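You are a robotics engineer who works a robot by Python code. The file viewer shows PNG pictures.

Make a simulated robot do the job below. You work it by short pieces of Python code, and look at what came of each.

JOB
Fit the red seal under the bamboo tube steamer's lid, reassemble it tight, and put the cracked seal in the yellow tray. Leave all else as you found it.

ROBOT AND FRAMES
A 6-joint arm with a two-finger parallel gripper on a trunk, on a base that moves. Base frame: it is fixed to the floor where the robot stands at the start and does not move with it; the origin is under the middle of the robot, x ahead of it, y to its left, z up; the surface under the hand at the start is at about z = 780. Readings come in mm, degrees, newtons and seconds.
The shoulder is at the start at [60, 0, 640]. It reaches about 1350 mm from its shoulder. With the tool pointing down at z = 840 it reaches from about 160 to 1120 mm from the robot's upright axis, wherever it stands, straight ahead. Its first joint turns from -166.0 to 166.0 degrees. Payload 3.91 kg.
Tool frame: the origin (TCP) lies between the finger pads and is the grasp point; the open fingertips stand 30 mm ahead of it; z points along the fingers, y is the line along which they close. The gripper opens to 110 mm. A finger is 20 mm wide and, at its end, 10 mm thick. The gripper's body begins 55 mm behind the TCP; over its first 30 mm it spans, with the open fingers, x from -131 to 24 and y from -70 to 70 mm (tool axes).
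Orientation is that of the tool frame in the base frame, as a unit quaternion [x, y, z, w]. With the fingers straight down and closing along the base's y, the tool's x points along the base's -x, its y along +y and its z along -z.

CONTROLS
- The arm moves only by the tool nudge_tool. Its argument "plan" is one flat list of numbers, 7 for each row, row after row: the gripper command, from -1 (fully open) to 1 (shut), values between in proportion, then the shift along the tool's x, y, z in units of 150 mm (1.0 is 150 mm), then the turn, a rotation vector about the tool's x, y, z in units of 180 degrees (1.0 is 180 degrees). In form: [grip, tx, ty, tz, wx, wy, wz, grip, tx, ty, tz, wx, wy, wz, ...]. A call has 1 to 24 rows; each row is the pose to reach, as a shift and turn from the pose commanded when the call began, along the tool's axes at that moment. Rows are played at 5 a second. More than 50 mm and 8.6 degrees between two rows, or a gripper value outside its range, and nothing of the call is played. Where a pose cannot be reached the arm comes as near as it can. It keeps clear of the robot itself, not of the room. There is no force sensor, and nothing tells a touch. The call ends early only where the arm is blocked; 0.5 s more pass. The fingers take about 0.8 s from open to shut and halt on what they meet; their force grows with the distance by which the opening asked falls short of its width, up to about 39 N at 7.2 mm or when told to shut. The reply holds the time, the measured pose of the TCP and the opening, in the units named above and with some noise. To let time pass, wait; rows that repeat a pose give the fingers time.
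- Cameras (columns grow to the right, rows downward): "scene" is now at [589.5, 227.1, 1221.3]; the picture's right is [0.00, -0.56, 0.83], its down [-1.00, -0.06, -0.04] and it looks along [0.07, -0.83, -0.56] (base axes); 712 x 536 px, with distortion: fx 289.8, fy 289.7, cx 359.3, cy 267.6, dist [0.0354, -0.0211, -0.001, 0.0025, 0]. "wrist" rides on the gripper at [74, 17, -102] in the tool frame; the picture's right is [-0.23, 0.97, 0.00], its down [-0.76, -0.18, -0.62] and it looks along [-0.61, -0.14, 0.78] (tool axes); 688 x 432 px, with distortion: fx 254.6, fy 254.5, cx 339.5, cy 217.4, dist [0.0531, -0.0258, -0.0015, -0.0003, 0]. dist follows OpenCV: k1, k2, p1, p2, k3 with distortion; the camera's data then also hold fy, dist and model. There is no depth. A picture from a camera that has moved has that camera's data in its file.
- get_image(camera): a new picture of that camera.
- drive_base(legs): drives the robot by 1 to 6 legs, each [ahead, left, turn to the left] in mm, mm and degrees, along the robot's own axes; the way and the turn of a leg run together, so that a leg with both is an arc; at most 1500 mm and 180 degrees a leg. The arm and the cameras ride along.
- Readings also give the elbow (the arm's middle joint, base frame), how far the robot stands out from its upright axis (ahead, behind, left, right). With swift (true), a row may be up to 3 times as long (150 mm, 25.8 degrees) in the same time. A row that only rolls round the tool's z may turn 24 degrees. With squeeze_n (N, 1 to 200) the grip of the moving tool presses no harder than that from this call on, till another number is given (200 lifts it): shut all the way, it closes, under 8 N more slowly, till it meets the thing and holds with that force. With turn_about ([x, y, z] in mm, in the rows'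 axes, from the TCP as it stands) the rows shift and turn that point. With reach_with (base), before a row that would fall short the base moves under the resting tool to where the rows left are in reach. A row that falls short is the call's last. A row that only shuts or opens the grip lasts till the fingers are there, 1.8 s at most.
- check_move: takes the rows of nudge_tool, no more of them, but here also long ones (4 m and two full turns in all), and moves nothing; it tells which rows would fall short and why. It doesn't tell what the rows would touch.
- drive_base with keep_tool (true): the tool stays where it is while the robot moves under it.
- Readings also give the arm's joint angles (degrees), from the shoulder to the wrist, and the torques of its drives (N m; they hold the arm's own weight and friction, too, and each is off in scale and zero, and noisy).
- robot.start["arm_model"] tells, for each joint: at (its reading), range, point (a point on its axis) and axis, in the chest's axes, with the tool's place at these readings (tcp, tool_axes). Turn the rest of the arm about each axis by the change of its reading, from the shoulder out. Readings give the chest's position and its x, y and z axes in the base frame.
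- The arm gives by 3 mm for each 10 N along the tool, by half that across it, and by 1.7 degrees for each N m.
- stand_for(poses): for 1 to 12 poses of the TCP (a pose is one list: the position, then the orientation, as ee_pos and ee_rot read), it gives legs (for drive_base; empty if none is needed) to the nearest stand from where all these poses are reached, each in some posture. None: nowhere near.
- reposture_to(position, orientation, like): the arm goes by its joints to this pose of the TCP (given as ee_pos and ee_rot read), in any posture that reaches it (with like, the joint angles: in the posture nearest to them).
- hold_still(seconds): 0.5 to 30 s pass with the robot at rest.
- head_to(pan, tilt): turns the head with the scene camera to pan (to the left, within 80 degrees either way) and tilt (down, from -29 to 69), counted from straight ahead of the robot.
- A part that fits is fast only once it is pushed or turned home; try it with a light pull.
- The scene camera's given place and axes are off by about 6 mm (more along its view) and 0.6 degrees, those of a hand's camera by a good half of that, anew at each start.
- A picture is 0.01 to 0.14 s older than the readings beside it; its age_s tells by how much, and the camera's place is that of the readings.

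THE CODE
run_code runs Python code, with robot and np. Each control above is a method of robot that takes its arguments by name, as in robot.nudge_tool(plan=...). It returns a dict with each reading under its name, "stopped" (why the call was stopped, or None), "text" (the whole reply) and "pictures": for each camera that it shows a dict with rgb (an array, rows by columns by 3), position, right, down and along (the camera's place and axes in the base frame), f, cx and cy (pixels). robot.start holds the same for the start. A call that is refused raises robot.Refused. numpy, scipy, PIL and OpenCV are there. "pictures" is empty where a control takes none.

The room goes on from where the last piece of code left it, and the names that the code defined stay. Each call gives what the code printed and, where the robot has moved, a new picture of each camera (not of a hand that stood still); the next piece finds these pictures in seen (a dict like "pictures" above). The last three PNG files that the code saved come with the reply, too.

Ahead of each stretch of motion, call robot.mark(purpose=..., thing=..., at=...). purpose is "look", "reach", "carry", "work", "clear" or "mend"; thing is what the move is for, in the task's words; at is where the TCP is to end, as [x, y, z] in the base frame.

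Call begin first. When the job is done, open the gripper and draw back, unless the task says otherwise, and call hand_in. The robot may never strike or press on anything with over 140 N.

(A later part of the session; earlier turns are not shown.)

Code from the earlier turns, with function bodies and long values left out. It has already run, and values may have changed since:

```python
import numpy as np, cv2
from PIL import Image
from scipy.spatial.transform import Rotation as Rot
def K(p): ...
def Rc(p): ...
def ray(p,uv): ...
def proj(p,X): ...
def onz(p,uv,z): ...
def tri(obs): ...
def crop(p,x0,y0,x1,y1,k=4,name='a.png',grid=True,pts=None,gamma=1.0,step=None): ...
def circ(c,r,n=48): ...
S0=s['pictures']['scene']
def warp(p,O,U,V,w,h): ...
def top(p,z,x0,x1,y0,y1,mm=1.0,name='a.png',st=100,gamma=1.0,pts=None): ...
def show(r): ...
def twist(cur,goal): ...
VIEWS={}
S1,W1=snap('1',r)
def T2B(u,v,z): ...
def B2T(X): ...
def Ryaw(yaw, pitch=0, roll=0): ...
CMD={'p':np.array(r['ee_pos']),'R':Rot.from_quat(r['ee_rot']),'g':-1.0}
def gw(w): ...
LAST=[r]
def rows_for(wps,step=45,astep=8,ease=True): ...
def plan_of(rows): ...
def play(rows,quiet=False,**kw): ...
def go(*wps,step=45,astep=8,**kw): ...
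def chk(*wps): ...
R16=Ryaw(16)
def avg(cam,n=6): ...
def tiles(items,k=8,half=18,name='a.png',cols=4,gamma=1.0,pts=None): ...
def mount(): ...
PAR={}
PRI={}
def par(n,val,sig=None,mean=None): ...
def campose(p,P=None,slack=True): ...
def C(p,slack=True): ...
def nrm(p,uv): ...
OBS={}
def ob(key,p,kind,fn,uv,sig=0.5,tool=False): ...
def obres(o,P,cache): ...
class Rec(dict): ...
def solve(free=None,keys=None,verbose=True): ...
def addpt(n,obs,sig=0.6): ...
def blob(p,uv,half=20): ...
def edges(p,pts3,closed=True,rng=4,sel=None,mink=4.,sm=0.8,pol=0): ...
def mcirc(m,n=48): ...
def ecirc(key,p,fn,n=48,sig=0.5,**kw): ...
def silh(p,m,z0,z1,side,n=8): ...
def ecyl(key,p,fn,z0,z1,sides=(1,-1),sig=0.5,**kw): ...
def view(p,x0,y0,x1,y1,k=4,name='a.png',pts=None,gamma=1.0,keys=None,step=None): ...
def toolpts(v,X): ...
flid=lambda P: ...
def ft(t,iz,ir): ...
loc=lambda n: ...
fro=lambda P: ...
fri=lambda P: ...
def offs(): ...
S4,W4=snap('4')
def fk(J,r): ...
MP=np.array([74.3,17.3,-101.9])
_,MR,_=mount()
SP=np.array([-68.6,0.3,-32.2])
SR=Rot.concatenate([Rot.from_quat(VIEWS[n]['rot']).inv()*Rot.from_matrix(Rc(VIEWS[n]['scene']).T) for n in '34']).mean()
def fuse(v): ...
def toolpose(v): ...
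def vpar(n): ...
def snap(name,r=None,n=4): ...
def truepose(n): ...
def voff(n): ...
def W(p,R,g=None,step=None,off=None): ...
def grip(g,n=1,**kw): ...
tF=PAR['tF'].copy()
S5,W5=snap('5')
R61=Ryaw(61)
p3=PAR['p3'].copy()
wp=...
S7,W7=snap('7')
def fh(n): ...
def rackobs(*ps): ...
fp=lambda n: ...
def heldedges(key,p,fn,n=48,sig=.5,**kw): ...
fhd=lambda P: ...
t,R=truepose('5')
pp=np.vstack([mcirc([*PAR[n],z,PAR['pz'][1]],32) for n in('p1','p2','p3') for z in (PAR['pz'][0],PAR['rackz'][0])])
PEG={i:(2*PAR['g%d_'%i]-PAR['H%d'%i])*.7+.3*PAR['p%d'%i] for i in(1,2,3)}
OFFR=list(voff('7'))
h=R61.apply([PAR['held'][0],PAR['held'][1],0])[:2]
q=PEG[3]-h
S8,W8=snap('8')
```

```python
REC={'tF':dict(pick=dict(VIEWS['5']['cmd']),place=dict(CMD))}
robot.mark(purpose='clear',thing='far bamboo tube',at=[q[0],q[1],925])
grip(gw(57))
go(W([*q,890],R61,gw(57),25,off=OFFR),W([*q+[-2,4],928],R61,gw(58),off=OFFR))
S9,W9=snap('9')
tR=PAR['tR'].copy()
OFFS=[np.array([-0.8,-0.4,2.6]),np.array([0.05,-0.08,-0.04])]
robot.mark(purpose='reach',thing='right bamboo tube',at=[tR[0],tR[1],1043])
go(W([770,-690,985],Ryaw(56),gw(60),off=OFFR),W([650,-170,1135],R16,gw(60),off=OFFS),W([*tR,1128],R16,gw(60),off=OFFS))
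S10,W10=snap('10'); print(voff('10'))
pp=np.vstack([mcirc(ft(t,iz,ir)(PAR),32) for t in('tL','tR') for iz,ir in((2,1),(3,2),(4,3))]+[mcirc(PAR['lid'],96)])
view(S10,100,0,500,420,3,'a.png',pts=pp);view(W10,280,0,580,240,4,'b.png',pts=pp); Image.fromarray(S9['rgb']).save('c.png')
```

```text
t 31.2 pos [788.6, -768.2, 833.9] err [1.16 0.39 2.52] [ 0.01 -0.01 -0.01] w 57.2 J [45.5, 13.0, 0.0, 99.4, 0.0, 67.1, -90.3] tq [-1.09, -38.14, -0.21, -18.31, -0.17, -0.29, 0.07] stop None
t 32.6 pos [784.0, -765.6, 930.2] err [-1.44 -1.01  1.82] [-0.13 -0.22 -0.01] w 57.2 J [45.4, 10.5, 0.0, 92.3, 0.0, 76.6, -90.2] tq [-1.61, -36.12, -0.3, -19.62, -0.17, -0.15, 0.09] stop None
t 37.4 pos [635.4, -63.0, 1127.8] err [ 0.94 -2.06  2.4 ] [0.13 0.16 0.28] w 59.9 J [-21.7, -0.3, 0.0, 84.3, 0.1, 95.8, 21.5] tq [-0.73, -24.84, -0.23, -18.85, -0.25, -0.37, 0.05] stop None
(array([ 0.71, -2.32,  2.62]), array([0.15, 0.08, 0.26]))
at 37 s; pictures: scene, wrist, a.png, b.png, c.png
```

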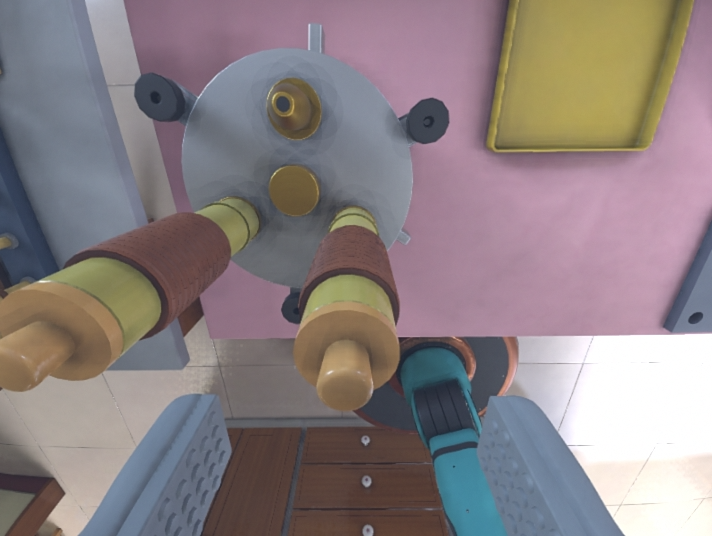

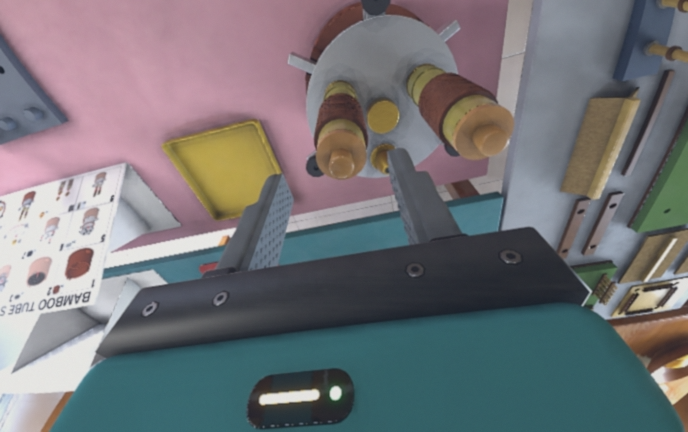

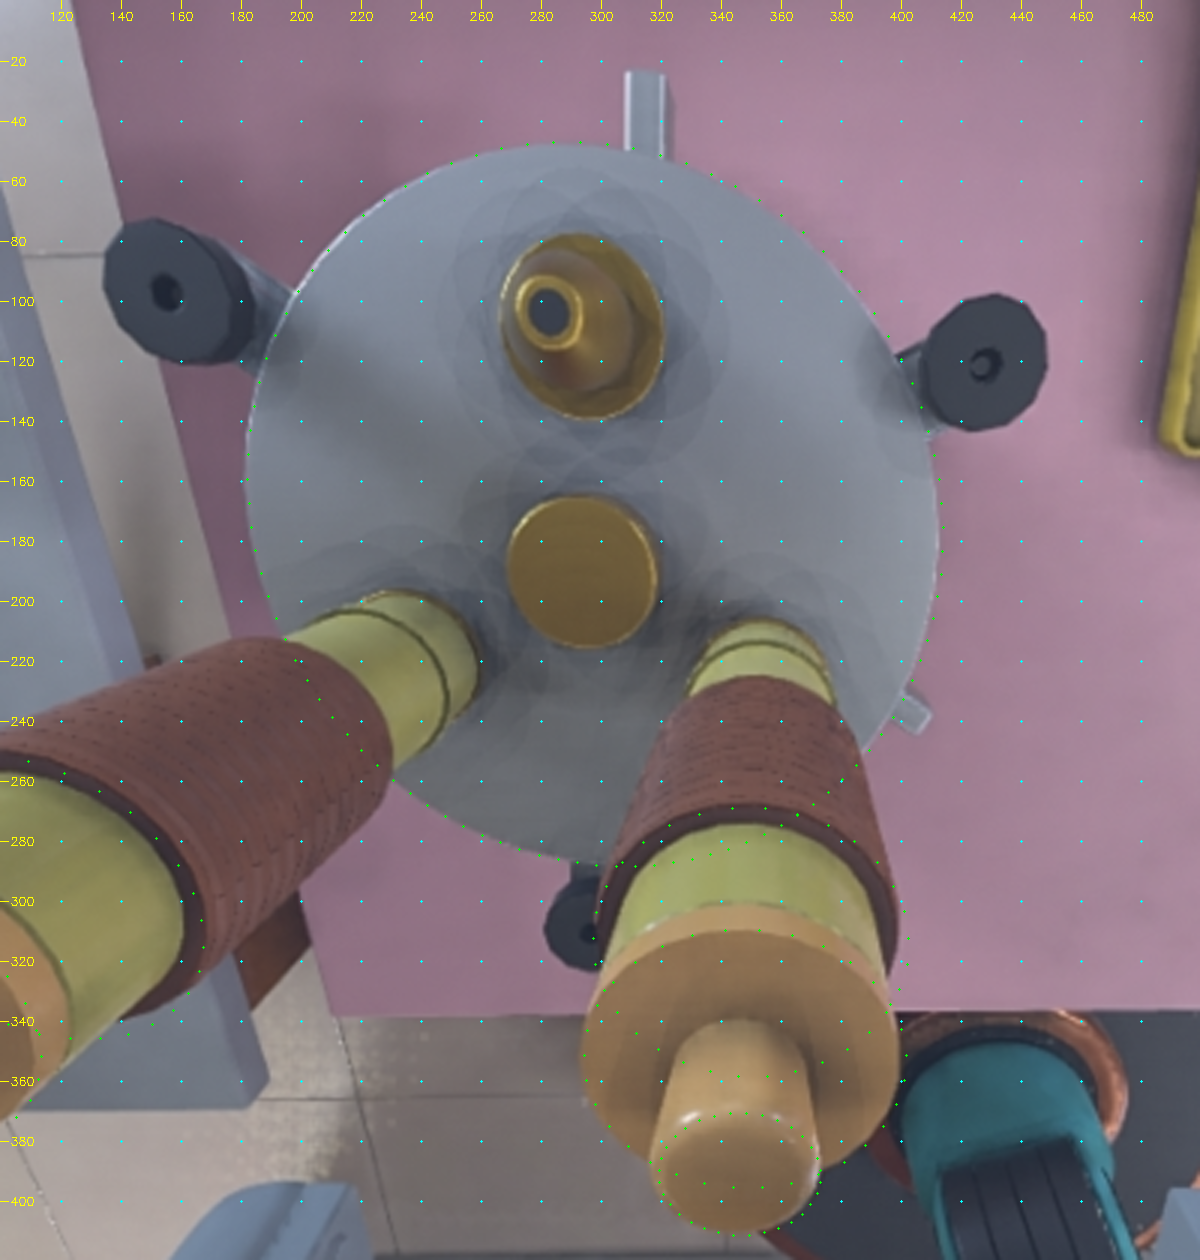

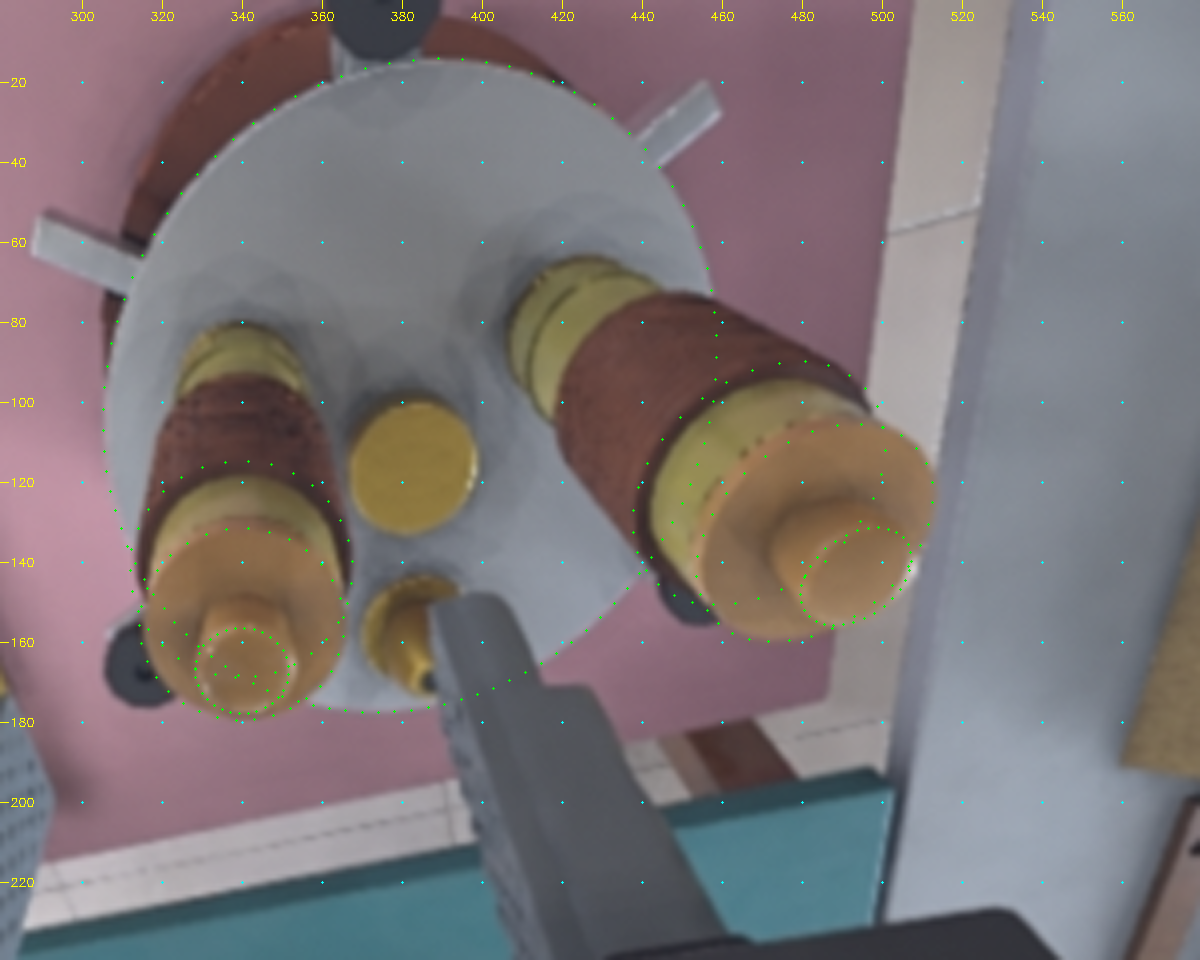

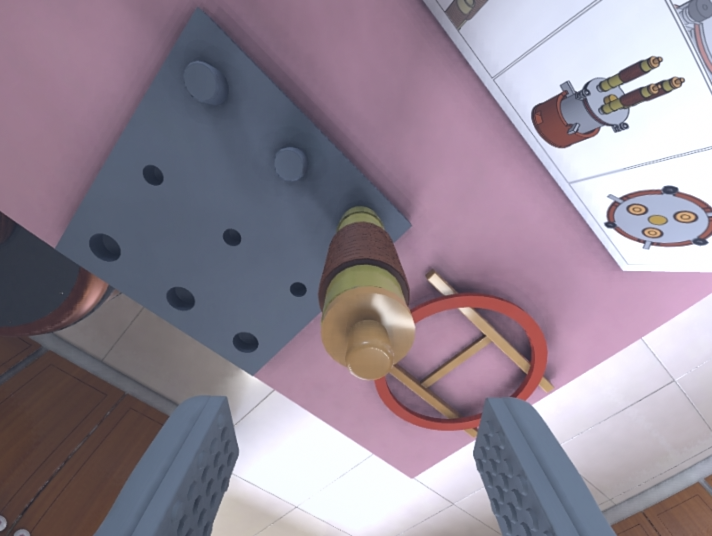

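```python
ecirc('lid',S10,flid,n=96,rng=3,sel=lambda i,u:u[1]<205 or (u[0]>392 and u[1]<230) or 235<u[0]<285)
ecirc('lid',W10,flid,n=96,rng=3,sel=lambda i,u:u[1]<62 or (u[0]<312))
ecirc('tR_3',W10,ft('tR',3,2),rng=2);ecirc('tL_3',W10,ft('tL',3,2),rng=2)
ecirc('tR_3',S10,ft('tR',3,2),rng=4,sel=lambda i,u:u[1]>335 and not 315<u[0]<378)
par('cap',[649,-11.7,931,16]);fcap=lambda P:P['cap']
for p in (S10,W10,W4): ecirc('cap',p,fcap,rng=3)
rackobs(S9)
solve(verbose=False); print([(n,PAR[n]) for n in('cap','lid','tR','tL','scene','wrist')],voff('10'),voff('9'))
OFF=[voff('10')[0]*.5+OFFS[0]*.5,voff('10')[1]*.3]
tR=PAR['tR'].copy()
go(W([*tR,1105],R16,gw(58),25),W([*tR,1043],R16,gw(56),25))
grip(1.0)
S11,W11=snap('11'); print(voff('11'))
REC['tR']=dict(pick=dict(CMD))
q=PEG[2]
robot.mark(purpose='carry',thing='right bamboo tube',at=[q[0],q[1],832])
go(W([*tR,1055],R16,1.0,8),W([*tR,1090],R16,1.0,20),W([*tR+[1,-3],1106],R16,1.0,25),W([665,-190,1112],R16,1.0))
go(W([745,-560,1020],Ryaw(55),1.0,off=OFFR),W([*q,925],R61,1.0,off=OFFR),W([*q,864],R61,1.0,30,off=OFFR))
S12,W12=snap('12')
```

```text
[('cap', array([649.35, -11.99, 932.23,  17.74])), ('lid', array([649.25, -11.7 , 911.72,  89.24])), ('tR', array([633.49, -61.31])), ('tL', array([613.99,  26.57])), ('scene', array([ 0.92,  1.26, 14.88,  0.73,  0.55, -0.35])), ('wrist', array([ 1.39,  0.33, -1.39, -0.27,  0.06, -0.14]))] (array([ 0.79, -2.67,  2.71]), array([0.14, 0.08, 0.26])) (array([-0.83, -0.82,  1.32]), array([-0.15, -0.22,  0.02]))
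t 38.8 pos [632.4, -61.4, 1043.9] err [-1.09 -1.62  3.56] [0.03 0.14 0.18] w 56.1 J [-22.0, -1.2, 0.0, 94.2, 0.1, 86.9, 21.9] tq [-1.5, -25.39, -0.05, -19.3, -0.31, -0.35, 0.08] stop None
t 39.9 pos [632.5, -61.2, 1043.8] err [-0.99 -1.42  3.46] [0.14 0.15 0.18] w 39.1 J [-21.9, -1.2, 0.0, 94.2, 0.2, 86.9, 21.9] tq [-1.46, -24.97, -0.27, -18.77, -0.45, -0.25, 0.13] stop None
(array([-1.26, -1.6 ,  3.41]), array([0.13, 0.18, 0.2 ]))
t 43.2 pos [662.8, -190.8, 1112.7] err [-2.2  -2.34  3.36] [0.03 0.14 0.18] w 39.1 J [-9.1, -4.7, 0.0, 90.6, 0.1, 94.0, 9.1] tq [-1.45, -21.03, -0.21, -19.38, -0.31, -0.36, 0.12] stop None
t 47.8 pos [765.7, -704.1, 866.2] err [-0.43 -1.58  1.82] [ 0.07 -0.11 -0.11] w 39.1 J [41.5, 7.6, 0.0, 102.8, 0.1, 69.2, -86.3] tq [-1.08, -33.65, -0.11, -18.99, -0.08, -0.16, 0.03] stop None
at 48 s; pictures: scene, wrist
```

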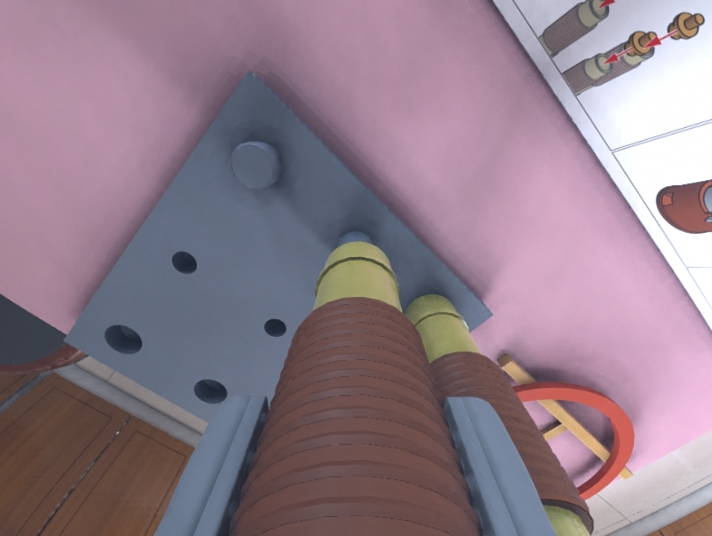

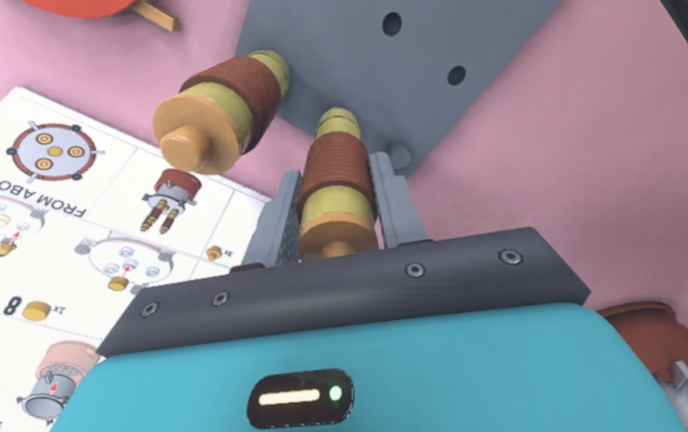

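```python
def tubefoot(Sp,Wp,key,z=115.):
    par(key,[0,0,z,16.4],[2,.7,.7,.3]); fn=lambda P,key=key:P[key]
    for rg in(5,2):
        heldedges(key,Sp,fn,n=64,rng=rg,mink=15,sel=lambda i,u:abs(i-32)<=8)
        heldedges(key,Wp,fn,n=64,rng=min(rg,3),mink=15,sel=lambda i,u:min(i,64-i)<=8)
        solve(free=lambda n:n==key,verbose=False)
    return PAR[key].copy()
def locrack(n):
    v=VIEWS[n]
    for i in range(2):
        rackobs(v['scene'],v['wrist']); solve(free=lambda m:m=='v'+n,verbose=False)
    return list(voff(n))
o=locrack('12'); f=tubefoot(S12,W12,'f12'); print(o,f)
q=PEG[2]-R61.apply([f[0],f[1],0])[:2]
r=go(W([*q,855],R61,1.0,8,off=o),W([*q,833],R61,1.0,7,off=o))
S13,W13=snap('13'); o2=locrack('13'); print(o2,truepose('13')[0])
assert truepose('13')[0][2]<836
REC['tR']['place']=dict(CMD)
robot.mark(purpose='clear',thing='right bamboo tube',at=[q[0],q[1],925])
grip(gw(57))
tL=PAR['tL'].copy()
go(W([*q,890],R61,gw(57),25,off=o),W([*q+[-2,4],930],R61,gw(58),off=o))
robot.mark(purpose='reach',thing='left bamboo tube',at=[tL[0],tL[1],1043])
OFFS=[np.array([-0.8,-1.5,3.0]),np.array([0.05,0.05,0.05])]
go(W([750,-620,985],Ryaw(56),gw(60),off=o),W([635,-80,1132],R16,gw(60),off=OFFS),W([*tL,1126],R16,gw(60),off=OFFS))
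S14,W14=snap('14'); print(voff('14'))
```

```text
[array([-0.39, -1.86,  1.65]), array([ 0.04, -0.08, -0.11])] [ -0.99  -0.67 115.32  16.6 ]
t 49.4 pos [766.1, -703.1, 832.5] err [ 0.08 -2.41  1.15] [ 0.   -0.24 -0.28] w 39.1 J [41.3, 8.6, 0.0, 105.3, 0.1, 65.9, -86.1] tq [-1.76, -34.81, -0.24, -18.6, -0.16, -0.25, 0.05] stop None
[array([ 0.34, -1.1 ,  1.13]), array([ 0.03, -0.23, -0.28])] [ 766.36 -701.79  832.49]
t 50.3 pos [765.1, -702.6, 832.6] err [-0.92 -1.91  1.25] [-0.06 -0.14  0.23] w 57.2 J [41.3, 8.5, 0.0, 105.3, 0.1, 65.9, -86.6] tq [-1.39, -33.84, -0.23, -18.03, -0.15, -0.25, 0.09] stop None
t 51.9 pos [761.6, -697.5, 929.2] err [-2.42 -0.81  0.85] [-0.06 -0.14  0.23] w 57.2 J [41.1, 5.8, 0.0, 98.2, 0.1, 75.8, -86.4] tq [-0.7, -31.75, -0.2, -19.04, -0.07, -0.15, 0.07] stop None
t 56.9 pos [615.8, 27.2, 1126.8] err [ 1.01 -0.87  3.8 ] [ 0.03  0.16 -0.08] w 59.4 J [-29.3, 4.3, 0.0, 79.3, 0.1, 96.2, 29.5] tq [-0.98, -30.14, -0.31, -18.72, -0.22, -0.36, 0.05] stop None
(array([ 1.49, -0.18,  3.72]), array([ 0.07,  0.16, -0.08]))
at 57 s; pictures: scene, wrist
```

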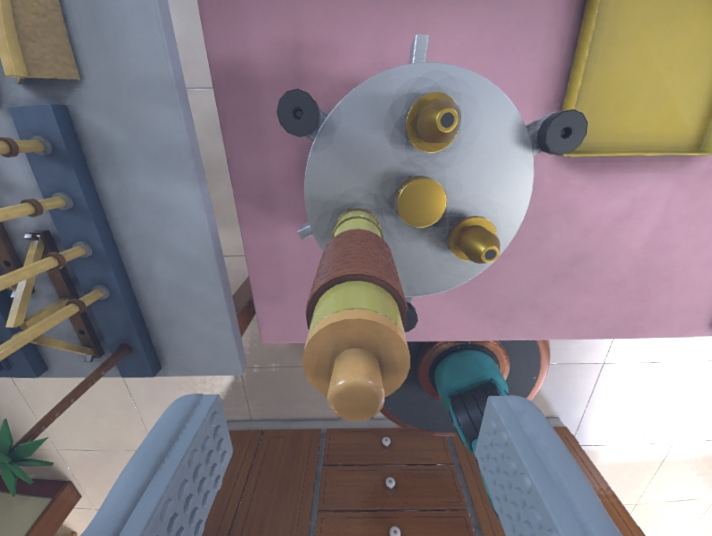

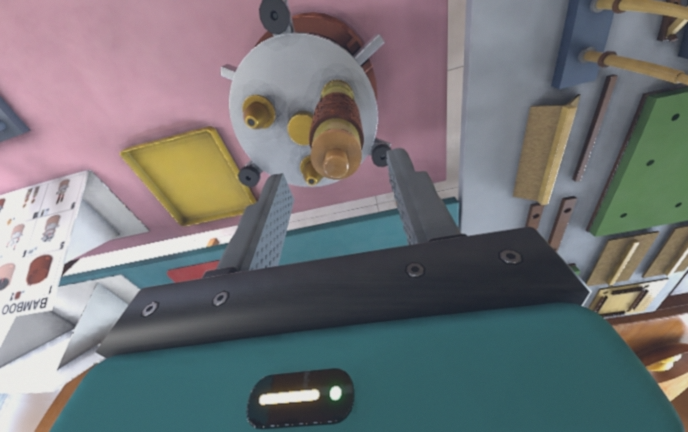

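```python
ecirc('lid',S14,flid,n=96,rng=3,sel=lambda i,u:u[1]<235 or u[0]>425)
ecirc('lid',W14,flid,n=96,rng=3,sel=lambda i,u:u[1]<135 or 262<u[0]<300)
ecirc('tL_3',W14,ft('tL',3,2),rng=2)
ecirc('tL_3',S14,ft('tL',3,2),rng=4,sel=lambda i,u:u[1]>345 and not 323<u[0]<388)
ecirc('cap',S14,fcap,rng=3)
addpt('zF',[(S10,(282.5,103.5)),(S14,(447.3,120)),(W14,(311,180))]);addpt('zR',[(S14,(490,255.5)),(W14,(250,122))])
solve(verbose=False); print([(n,PAR[n]) for n in('cap','lid','zF','zR','tL','scene','wrist')],voff('14'))
OFF=[voff('14')[0]*.6+OFFS[0]*.4,voff('14')[1]*.3]
tL=PAR['tL'].copy()
go(W([*tL,1105],R16,gw(58),25),W([*tL,1043],R16,gw(56),25))
grip(1.0)
S15,W15=snap('15'); print(voff('15'))
REC['tL']=dict(pick=dict(CMD))
q=PEG[1]; zc=max(1106,PAR['zF'][2]+115+20); print(zc)
robot.mark(purpose='carry',thing='left bamboo tube',at=[q[0],q[1],832])
OFFR=[np.array([0,-1.,1.2]),np.array([0,0,0.])]
go(W([*tL,1055],R16,1.0,8),W([*tL,zc-14],R16,1.0,20),W([*tL+[1,-3],zc],R16,1.0,25),W([655,-150,zc+4],R16,1.0))
go(W([725,-500,1020],Ryaw(55),1.0,off=OFFR),W([*q,925],R61,1.0,off=OFFR),W([*q,862],R61,1.0,30,off=OFFR))
S16,W16=snap('16')
o=locrack('16'); f=tubefoot(S16,W16,'f16'); print(o,f)
```

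```text
[('cap', array([649.17, -11.88, 932.23,  17.83])), ('lid', array([649.12, -11.71, 911.97,  89.21])), ('zF', array([700.07,  -0.96, 961.04])), ('zR', array([632.98, -61.09, 962.37])), ('tL', array([613.79,  26.58])), ('scene', array([ 0.89,  1.26, 14.79,  0.7 ,  0.55, -0.36])), ('wrist', array([ 1.25,  0.27, -1.51, -0.28,  0.07, -0.14]))] (array([ 1.68, -0.3 ,  3.5 ]), array([ 0.07,  0.17, -0.08]))
t 58.3 pos [614.1, 27.2, 1042.9] err [ 1.   -0.16  3.2 ] [ 0.04 -0.06 -0.15] w 56.2 J [-29.4, 3.2, 0.0, 89.4, -0.1, 87.1, 29.6] tq [-1.81, -29.28, -0.15, -19.28, -0.32, -0.39, 0.14] stop None
t 59.3 pos [614.2, 27.7, 1042.8] err [1.1  0.34 3.1 ] [-0.09  0.03 -0.15] w 39.2 J [-29.4, 3.3, 0.0, 89.3, -0.2, 87.3, 29.6] tq [-1.39, -29.59, -0.19, -20.16, -0.35, -0.24, 0.08] stop None
(array([2.05, 0.47, 2.99]), array([-0.18,  0.02, -0.12]))
1106
t 62.3 pos [654.5, -154.8, 1106.3] err [ 0.19 -5.58 -0.4 ] [-0.09  0.03 -0.15] w 39.2 J [-13.1, -3.9, 0.0, 90.4, -0.2, 93.4, 13.3] tq [-1.58, -21.97, -0.06, -19.73, -0.33, -0.22, 0.1] stop None
t 67.1 pos [743.9, -633.8, 862.5] err [-1.75  0.35  1.7 ] [ 0.    0.   -0.17] w 39.2 J [36.4, 3.5, 0.0, 108.2, 0.1, 68.1, -81.2] tq [-1.31, -29.76, -0.5, -19.17, -0.27, -0.24, 0.09] stop None
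[array([-1.4 , -0.23,  1.07]), array([-0.01, -0.08, -0.15])] [  1.48  -0.08 114.88  16.4 ]
at 67 s; pictures: scene, wrist
```

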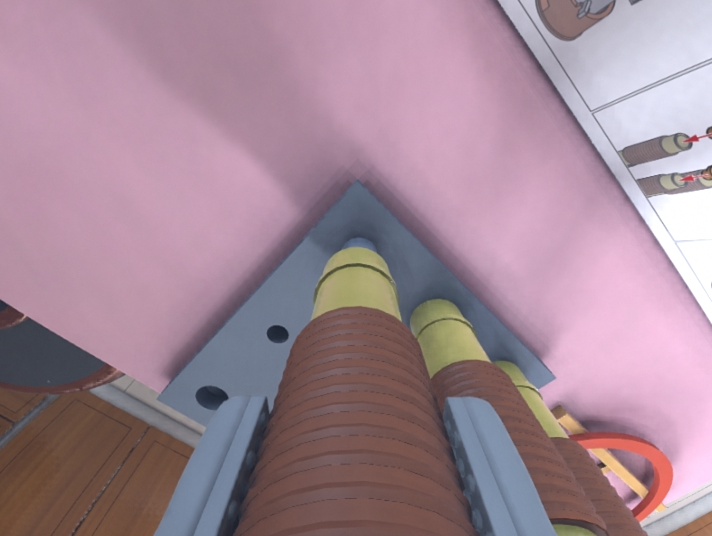

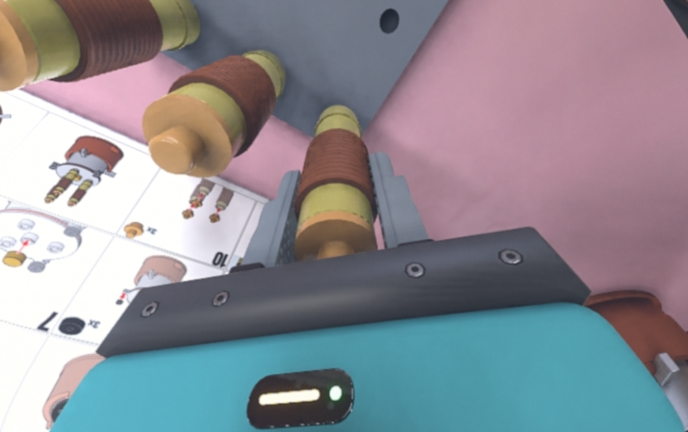

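```python
q=PEG[1]-R61.apply([f[0],f[1],0])[:2]
r=go(W([*q,854],R61,1.0,8,off=o),W([*q,832.3],R61,1.0,7,off=o))
S17,W17=snap('17'); o2=locrack('17'); print(o2,truepose('17')[0])
assert truepose('17')[0][2]<836
REC['tL']['place']=dict(CMD)
robot.mark(purpose='clear',thing='left bamboo tube',at=[q[0],q[1],925])
grip(gw(57))
go(W([*q,890],R61,gw(57),25,off=o),W([*q+[-2,4],930],R61,gw(57),off=o))
S18,W18=snap('18')
for n,o_ in {'nB':[(S10,(155,97)),(S14,(297.5,113.5))],'nC':[(S10,(428.5,121.3)),(S14,(567.5,132.5))],'nA':[(W14,(274,15.5))]}.items():
    for p,u in o_: ob(n,p,'pt',lambda P,n=n:P[n],u,.7)
tiles([(p,proj(C(p),PAR[n]),proj(C(p),np.vstack([circ(PAR[n]-[0,0,dz],14.5,24) for dz in(0,13)]))) for p,n in((S0,'nB'),(S0,'nA'),(S1,'nA'),(S5,'nB'),(S5,'nC'),(S10,'nB'),(S10,'nC'),(S14,'nC'),(W14,'nA'))],k=5,half=46,cols=3)
```

```text
t 68.6 pos [745.8, -635.7, 834.2] err [-1.91 -2.11  2.97] [ 0.15 -0.12  0.19] w 39.2 J [36.4, 4.6, 0.0, 110.0, 0.1, 65.3, -81.7] tq [-1.6, -29.75, -0.22, -18.61, -0.23, -0.25, 0.12] stop None
[array([-1.33, -1.82,  2.44]), array([ 0.09, -0.1 ,  0.18])] [ 746.38 -635.41  833.66]
t 69.2 pos [746.0, -635.7, 833.7] err [-1.71 -2.11  2.47] [ 0.09 -0.02  0.19] w 57.1 J [36.4, 4.6, 0.0, 110.0, 0.1, 65.3, -81.7] tq [-1.03, -29.72, -0.1, -18.46, -0.17, -0.21, 0.09] stop None
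t 70.7 pos [746.0, -632.1, 933.2] err [ 0.29 -2.51  4.27] [0.19 0.03 0.19] w 57.1 J [36.1, 1.9, 0.0, 102.5, 0.1, 75.5, -81.4] tq [-1.48, -27.11, 0.1, -19.3, -0.23, -0.18, 0.13] stop None
at 71 s; pictures: scene, wrist, a.png
```

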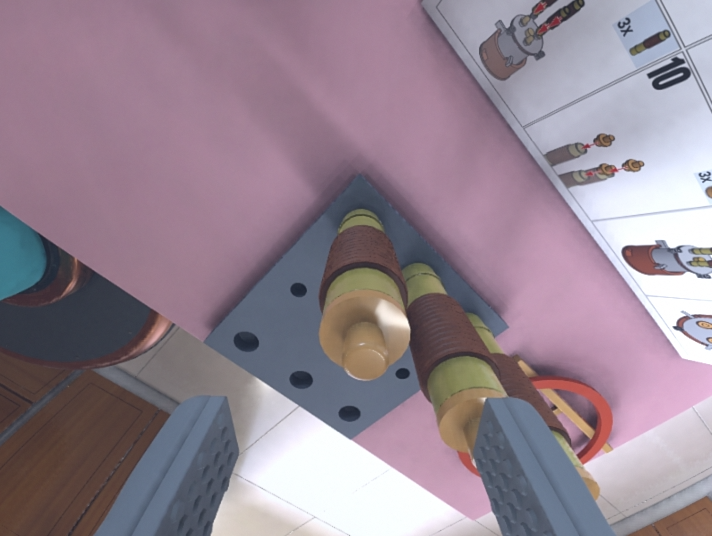

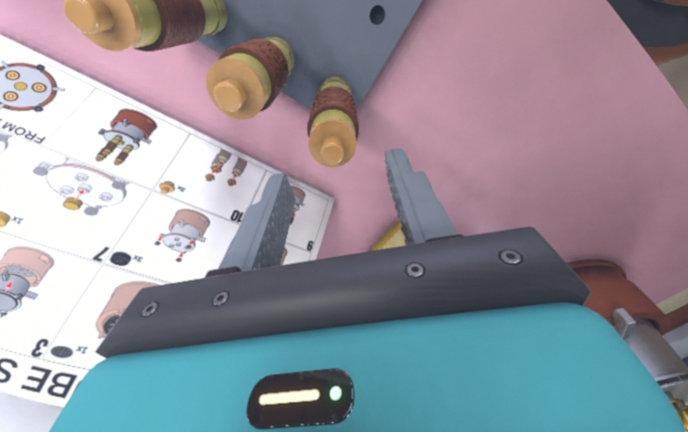

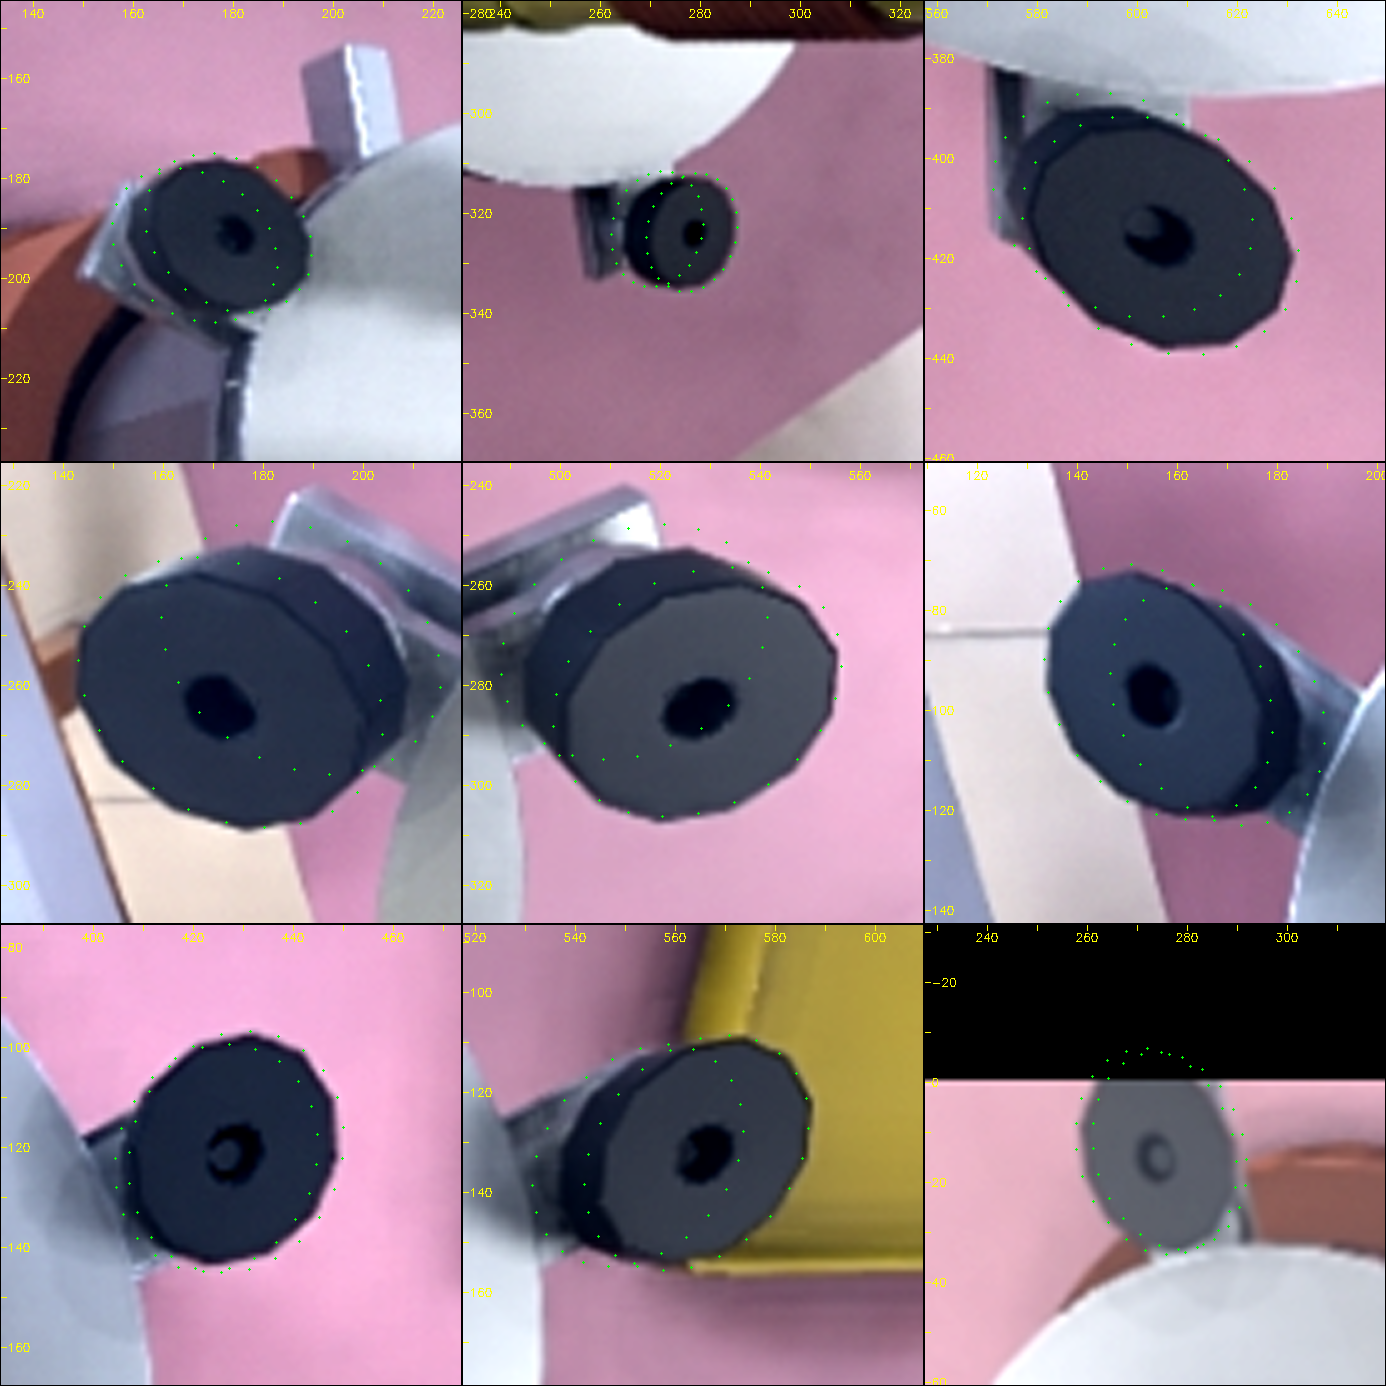

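```python
r=LAST[0]; bx,by,bh=r['robot x, y, heading']; a=np.radians(bh); t,R=truepose('18')
print(r['stands out'], (t[0]-bx)*np.cos(a)+(t[1]-by)*np.sin(a), -(t[0]-bx)*np.sin(a)+(t[1]-by)*np.cos(a), r['text'])
par('nr',[14.0]);
fn_=lambda n:(lambda P:[*P[n],P['nr'][0]])
for p,n in((S1,'nA'),(S10,'nB'),(S10,'nC'),(S14,'nC'),(S14,'nB'),(S4,'nB'),(S4,'nC')):
    c=proj(C(p),PAR[n]); d=c-proj(C(p),PAR[n]-[0,0,10]); 
    ecirc(n+'o',p,fn_(n),rng=2,mink=12,sig=.7,sel=lambda i,u:(u-c)@d>-0.1*np.linalg.norm(u-c)*np.linalg.norm(d))
solve(verbose=False); print([(n,PAR[n]) for n in('nA','nB','nC','nr','lid','cap')])
for n in('nA','nB','nC'):
    d=PAR[n][:2]-PAR['lid'][:2]; print(n,np.linalg.norm(d),np.degrees(np.arctan2(d[1],d[0])))
nC=PAR['nC']
chk(([*nC[:2],1000],Ryaw(-40)),([*nC[:2],950],Ryaw(-132)))
```

```text
[657.0, 305.0, 305.0, 424.0] 552.5711181415846 -358.86629418242643 t: 70.7
ee_pos: [746.0, -632.1, 933.2]
ee_rot: [-0.51, 0.86, 0.002, 0.0]
width: 57.1
joint angles: [36.1, 1.9, 0.0, 102.5, 0.1, 75.5, -81.4]
joint torques: [-1.48, -27.11, 0.1, -19.3, -0.23, -0.18, 0.13]
elbow: [232.9, -445.2, 1231.3]
joints allow a turn about the tool's z of: [250.0, -90.0]
robot x, y, heading: [114.7, -440.8, 16.2]
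stands out: [657.0, 305.0, 305.0, 424.0]
chest position: [171.9, -422.7, 638.4]
chest axes: [[0.9607, 0.2775, -0.0027], [-0.2775, 0.9607, 0.0012], [0.0029, -0.0005, 1.0]]
head pan, tilt: [0.0, 24.0]
[('nA', array([547.55, -33.99, 927.62])), ('nB', array([680.48,  87.53, 926.98])), ('nC', array([719.41, -88.45, 927.37])), ('nr', array([13.67])), ('lid', array([649.12, -11.71, 911.84,  89.24])), ('cap', array([649.15, -11.89, 932.01,  17.85]))]
nA 103.98246817842227 -167.6273463929532
nB 104.07943524147097 72.46348348617136
nC 104.06340906721199 -47.510951248034374
34 would fall short: row 16, 17 (row 16: joint 6 at its end (1 is at the shoulder); short by 1.0 mm and 32.0 degrees; another posture of the arm reaches the last pose; with reach_with the robot looks for a place from which the rows are in reach)
at 71 s; pictures: scene, wrist
```

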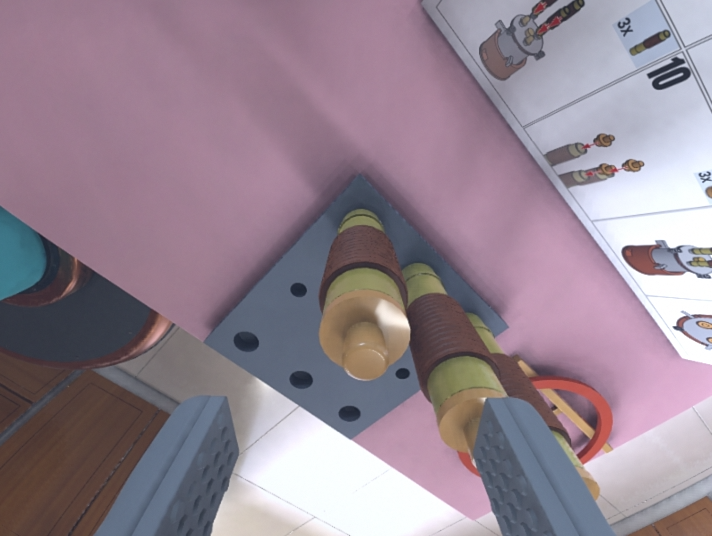

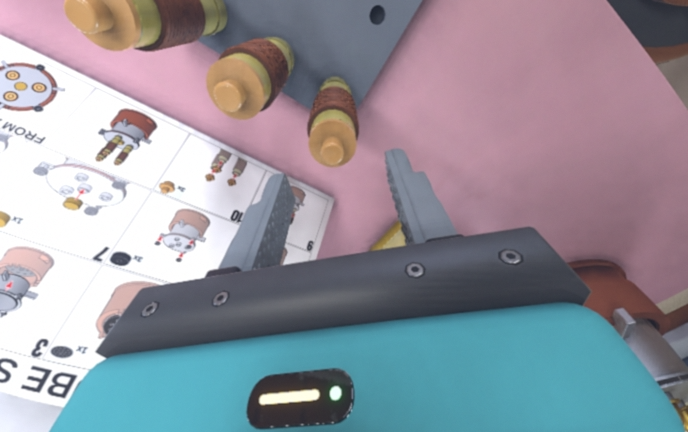

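```python
def plan_of(rows):
    pl=[];Ri=CMD['R'].inv();prev=np.zeros(3)
    for p,R,g in rows:
        rv=(Ri*R).as_rotvec(); a=np.linalg.norm(rv)
        if a>1e-6:
            c=[rv*(1+2*np.pi*k/a) for k in(0,-1,1)]; rv=min(c,key=lambda x:np.linalg.norm(x-prev))
        prev=rv
        pl+=[float(np.clip(g,-1,1))]+list(map(float,Ri.apply(p-CMD['p'])/150))+list(map(float,rv/np.pi))
    return pl
HP={24:(SP.copy(),SR)}
piv=np.array([-85.2,0,-129.3]);Q=Rot.from_euler('y',10,degrees=True)
HP[34]=(piv+Q.apply(SP-piv),Q*SR); print(HP[34][0])
par('hd34',np.zeros(6),[.8,.3,.8,.12,.05,.05])
def fuse(v):
    if 'T' in v: return
    k=int(round(v['head'][1])); sp,sr=HP[k]
    Rs=[Rot.from_quat(v['rot']),Rot.from_matrix(Rc(v['wrist']).T)*MR.inv(),Rot.from_matrix(Rc(v['scene']).T)*sr.inv()]
    R=Rot.concatenate(Rs).mean()
    t=np.mean([v['pos'],v['wrist']['position']-R.apply(MP),v['scene']['position']-R.apply(sp)],0)
    v['T']=(t,R)
    if k!=24: v['scene']['hp']='hd%d'%k
    for c,mp,mr in (('wrist',MP,MR),('scene',sp,sr)):
        v[c]['raw']=v[c]['position']; v[c]['position']=t+R.apply(mp); v[c]['right'],v[c]['down'],v[c]['along']=(R*mr).as_matrix().T
def campose(p,P=None,slack=True):
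    P=P or PAR; R=Rc(p).T; o=np.array(p['position'],float); d=P[p['cam']].copy(); n=p['view']
    if 'hp' in p: d=d+P[p['hp']]
    if slack and p['cam']=='scene' and 'h'+n in P: d=d+P['h'+n]
    o=o+R@d[:3]; R=R@Rot.from_rotvec(np.radians(d[3:])).as_matrix()
    if slack and 'v'+n in P:
        e=P['v'+n]; c=VIEWS[n]['pos']; Q=Rot.from_rotvec(np.radians(e[3:])).as_matrix(); o=c+Q@(o-c)+e[:3]; R=Q@R
    return o,R
import inspect
def solve(free=None,keys=None,verbose=True):
    obs={k:o for k,o in OBS.items() if keys is None or keys(k)}
    dep={}
    for k,o in obs.items():
        if 'dep' not in o:
            P=Rec(PAR);P.used=set();obres(o,P,{});o['dep']=P.used
        dep[k]=o['dep']
    used=set().union(*dep.values())
    names=[n for n in PAR if n in used and (free is None or free(n))]
    obs={k:o for k,o in obs.items() if dep[k]&set(names)}
    sl={};i=0
    for n in names: sl[n]=slice(i,i+len(PAR[n]));i+=len(PAR[n])
    N=i
    for it in range(20):
        H=np.zeros((N,N));g=np.zeros(N);cache={}
        r0={k:obres(o,PAR,cache) for k,o in obs.items()}
        J={k:np.zeros((len(r0[k]),N)) for k in obs}
        for n in names:
            ks=[k for k in obs if n in dep[k]]
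            iscam=n in('scene','wrist') or n.startswith('hd') or (n[0] in 'vh' and n[1:] in VIEWS)
            for j in range(len(PAR[n])):
                PAR[n][j]+=1e-4; ca={} if iscam else cache
                for k in ks: J[k][:,sl[n].start+j]=(obres(obs[k],PAR,ca)-r0[k])/1e-4
                PAR[n][j]-=1e-4
        for k,o in obs.items():
            sg=o['sig']; w=1/sg**2/(1+(r0[k]/(2*sg if it>1 else 8*sg))**2)
            if o['kind']!='pt': w=w*min(1,6/len(w))
            H+=J[k].T@(J[k]*w[:,None]); g+=J[k].T@(w*r0[k])
        for n in names:
            ii=np.arange(N)[sl[n]]
            if PRI[n] is not None: H[ii,ii]+=1/PRI[n][1]**2; g[ii]+=(PAR[n]-PRI[n][0])/PRI[n][1]**2
            else: H[ii,ii]+=1e-6
        dx=-np.linalg.solve(H,g)
        for n in names: PAR[n]+=dx[sl[n]]
        if np.abs(dx).max()<0.01 and it>2: break
    sd=np.sqrt(np.diag(np.linalg.inv(H)))
    if verbose:
        for n in names:
            if (callable(verbose) and verbose(n)) or verbose==2 or (verbose is True and not(n[0] in 'vh' and n[1:] in VIEWS)): print(n,PAR[n],'+-',sd[sl[n]])
        print(it,'; '.join('%s/%s%s %.2f'%(k[0],k[2][0],k[1],np.sqrt(np.mean(r0[k]**2))) for k in obs if np.sqrt(np.mean(r0[k]**2))>obs[k]['sig']*1.8))
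OFFS=[np.array([0,-1.,3.0]),np.array([0.05,0.05,0.05])]
wp=[W([735,-400,1005],Ryaw(-20),gw(48),off=OFFS),W([nC[0],nC[1]-25,1003],Ryaw(-110),gw(44),off=OFFS),W([*nC[:2],972],Ryaw(-132),gw(44),off=OFFS)]
chk(*wp)
robot.mark(purpose='reach',thing='right lid nut',at=[nC[0],nC[1],947])
r=robot.head_to(pan=0,tilt=34)
r=go(*wp,astep=8.4)
S19,W19=snap('19'); print(voff('19'),S19['raw']-S19['position'],r['stands out'])
pp=np.vstack([circ(PAR['nC']-[0,0,dz],13.7,36) for dz in(0,10)]+[mcirc(PAR['lid'],200),mcirc(PAR['cap'])]+[toolpts('19',[[a*9.4,b*22,29.75] for a in(1,-1) for b in(1,-1)])])
view(S19,130,130,580,500,3,'a.png',pts=pp)
```

```text
[-51.99   0.3  -36.56]
26 every row is in reach
t 77.7 pos [720.6, -88.6, 972.6] err [ 1.19 -1.15  3.6 ] [ 0.1  -0.05 -0.15] w 44.7 J [-15.3, 4.4, 0.0, 95.4, -0.1, 79.9, 163.6] tq [-0.92, -30.72, -0.34, -19.09, -0.24, -0.16, 0.06] stop None
Traceback (most recent call last):
  File "code30", line 80, in <module>
    S19,W19=snap('19'); print(voff('19'),S19['raw']-S19['position'],r['stands out'])
            ~~~~^^^^^^
  File "code19", line 25, in snap
    a,b=_snap(name,r,n); fuse(VIEWS[name]); return a,b
                         ~~~~^^^^^^^^^^^^^
  File "code30", line 17, in fuse
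    k=int(round(v['head'][1])); sp,sr=HP[k]
                                      ~~^^^
KeyError: 31
at 78 s; pictures: scene, wrist
```

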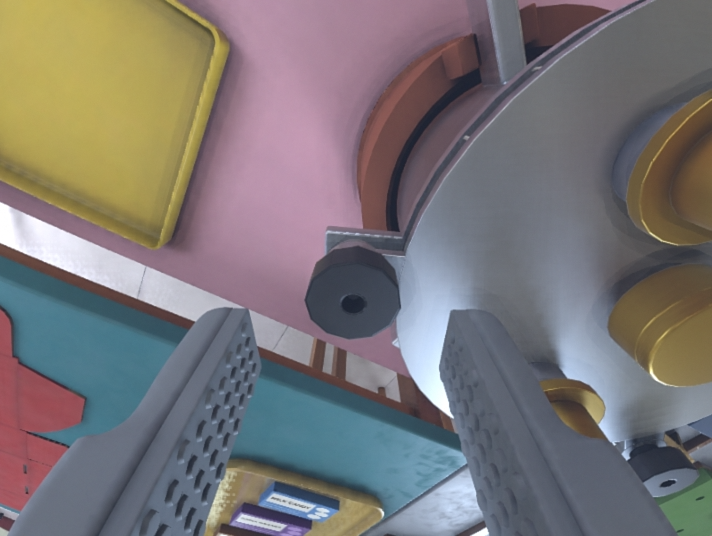

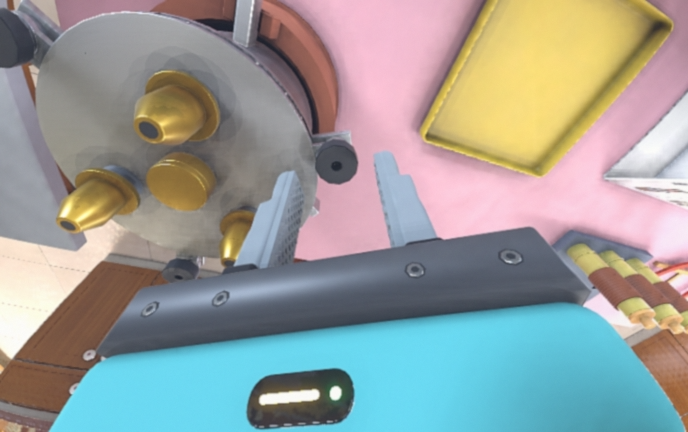

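```python
print(LAST[0]['text']); v=VIEWS['19']; R=Rot.from_quat(v['rot']); print(R.inv().apply(v['scene']['position']-v['pos']),np.degrees(np.arcsin(R.inv().apply(v['scene']['along']))))
```

```text
t: 77.7
ee_pos: [720.6, -88.6, 972.6]
ee_rot: [0.914, 0.405, 0.001, 0.0]
width: 44.7
joint angles: [-15.3, 4.4, 0.0, 95.4, -0.1, 79.9, 163.6]
joint torques: [-0.92, -30.72, -0.34, -19.09, -0.24, -0.16, 0.06]
elbow: [250.0, -376.1, 1228.2]
joints allow a turn about the tool's z of: [0.0, -330.0]
robot x, y, heading: [114.7, -440.8, 16.2]
stands out: [777.0, 305.0, 305.0, 305.0]
chest position: [173.1, -421.9, 639.3]
chest axes: [[0.9607, 0.2775, -0.0033], [-0.2775, 0.9607, -0.0006], [0.003, 0.0015, 1.0]]
head pan, tilt: [0.0, 30.8]
[-57.6   -0.74 -34.41] [30.73  0.04 59.28]
at 78 s; pictures: none, as the robot has not moved
```

```python
robot.mark(purpose='mend',thing='head camera, eased back from its stop',at=list(CMD['p']))
r=robot.head_to(pan=0,tilt=28); print(r['head pan, tilt']); LAST[0]=r
del VIEWS['19']
Q=Rot.from_euler('y',r['head pan, tilt'][1]-24,degrees=True); HP[28]=(piv+Q.apply(SP-piv),Q*SR); par('hd28',np.zeros(6),[.6,.3,.6,.12,.05,.05])
S19,W19=snap('19'); print(voff('19'),S19['raw']-S19['position'],r['stands out'],r['width'])
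pp=np.vstack([circ(PAR['nC']-[0,0,dz],13.7,36) for dz in(0,10)]+[mcirc(PAR['lid'],200),mcirc(PAR['cap'])]+[toolpts('19',[[a*9.4,b*r['width']/2,29.75] for a in(1,-1) for b in(1,-1)])])
view(S19,200,200,500,440,5,'a.png',pts=pp);view(W19,20,0,420,290,3,'b.png',pts=pp)
```

```text
[0.0, 28.1]
(array([ 0.6 , -0.65,  3.28]), array([ 0.07, -0.04, -0.13])) [-0.45 -0.17 -0.24] [777.0, 305.0, 305.0, 305.0] 44.7
at 79 s; pictures: scene, wrist, a.png, b.png
```

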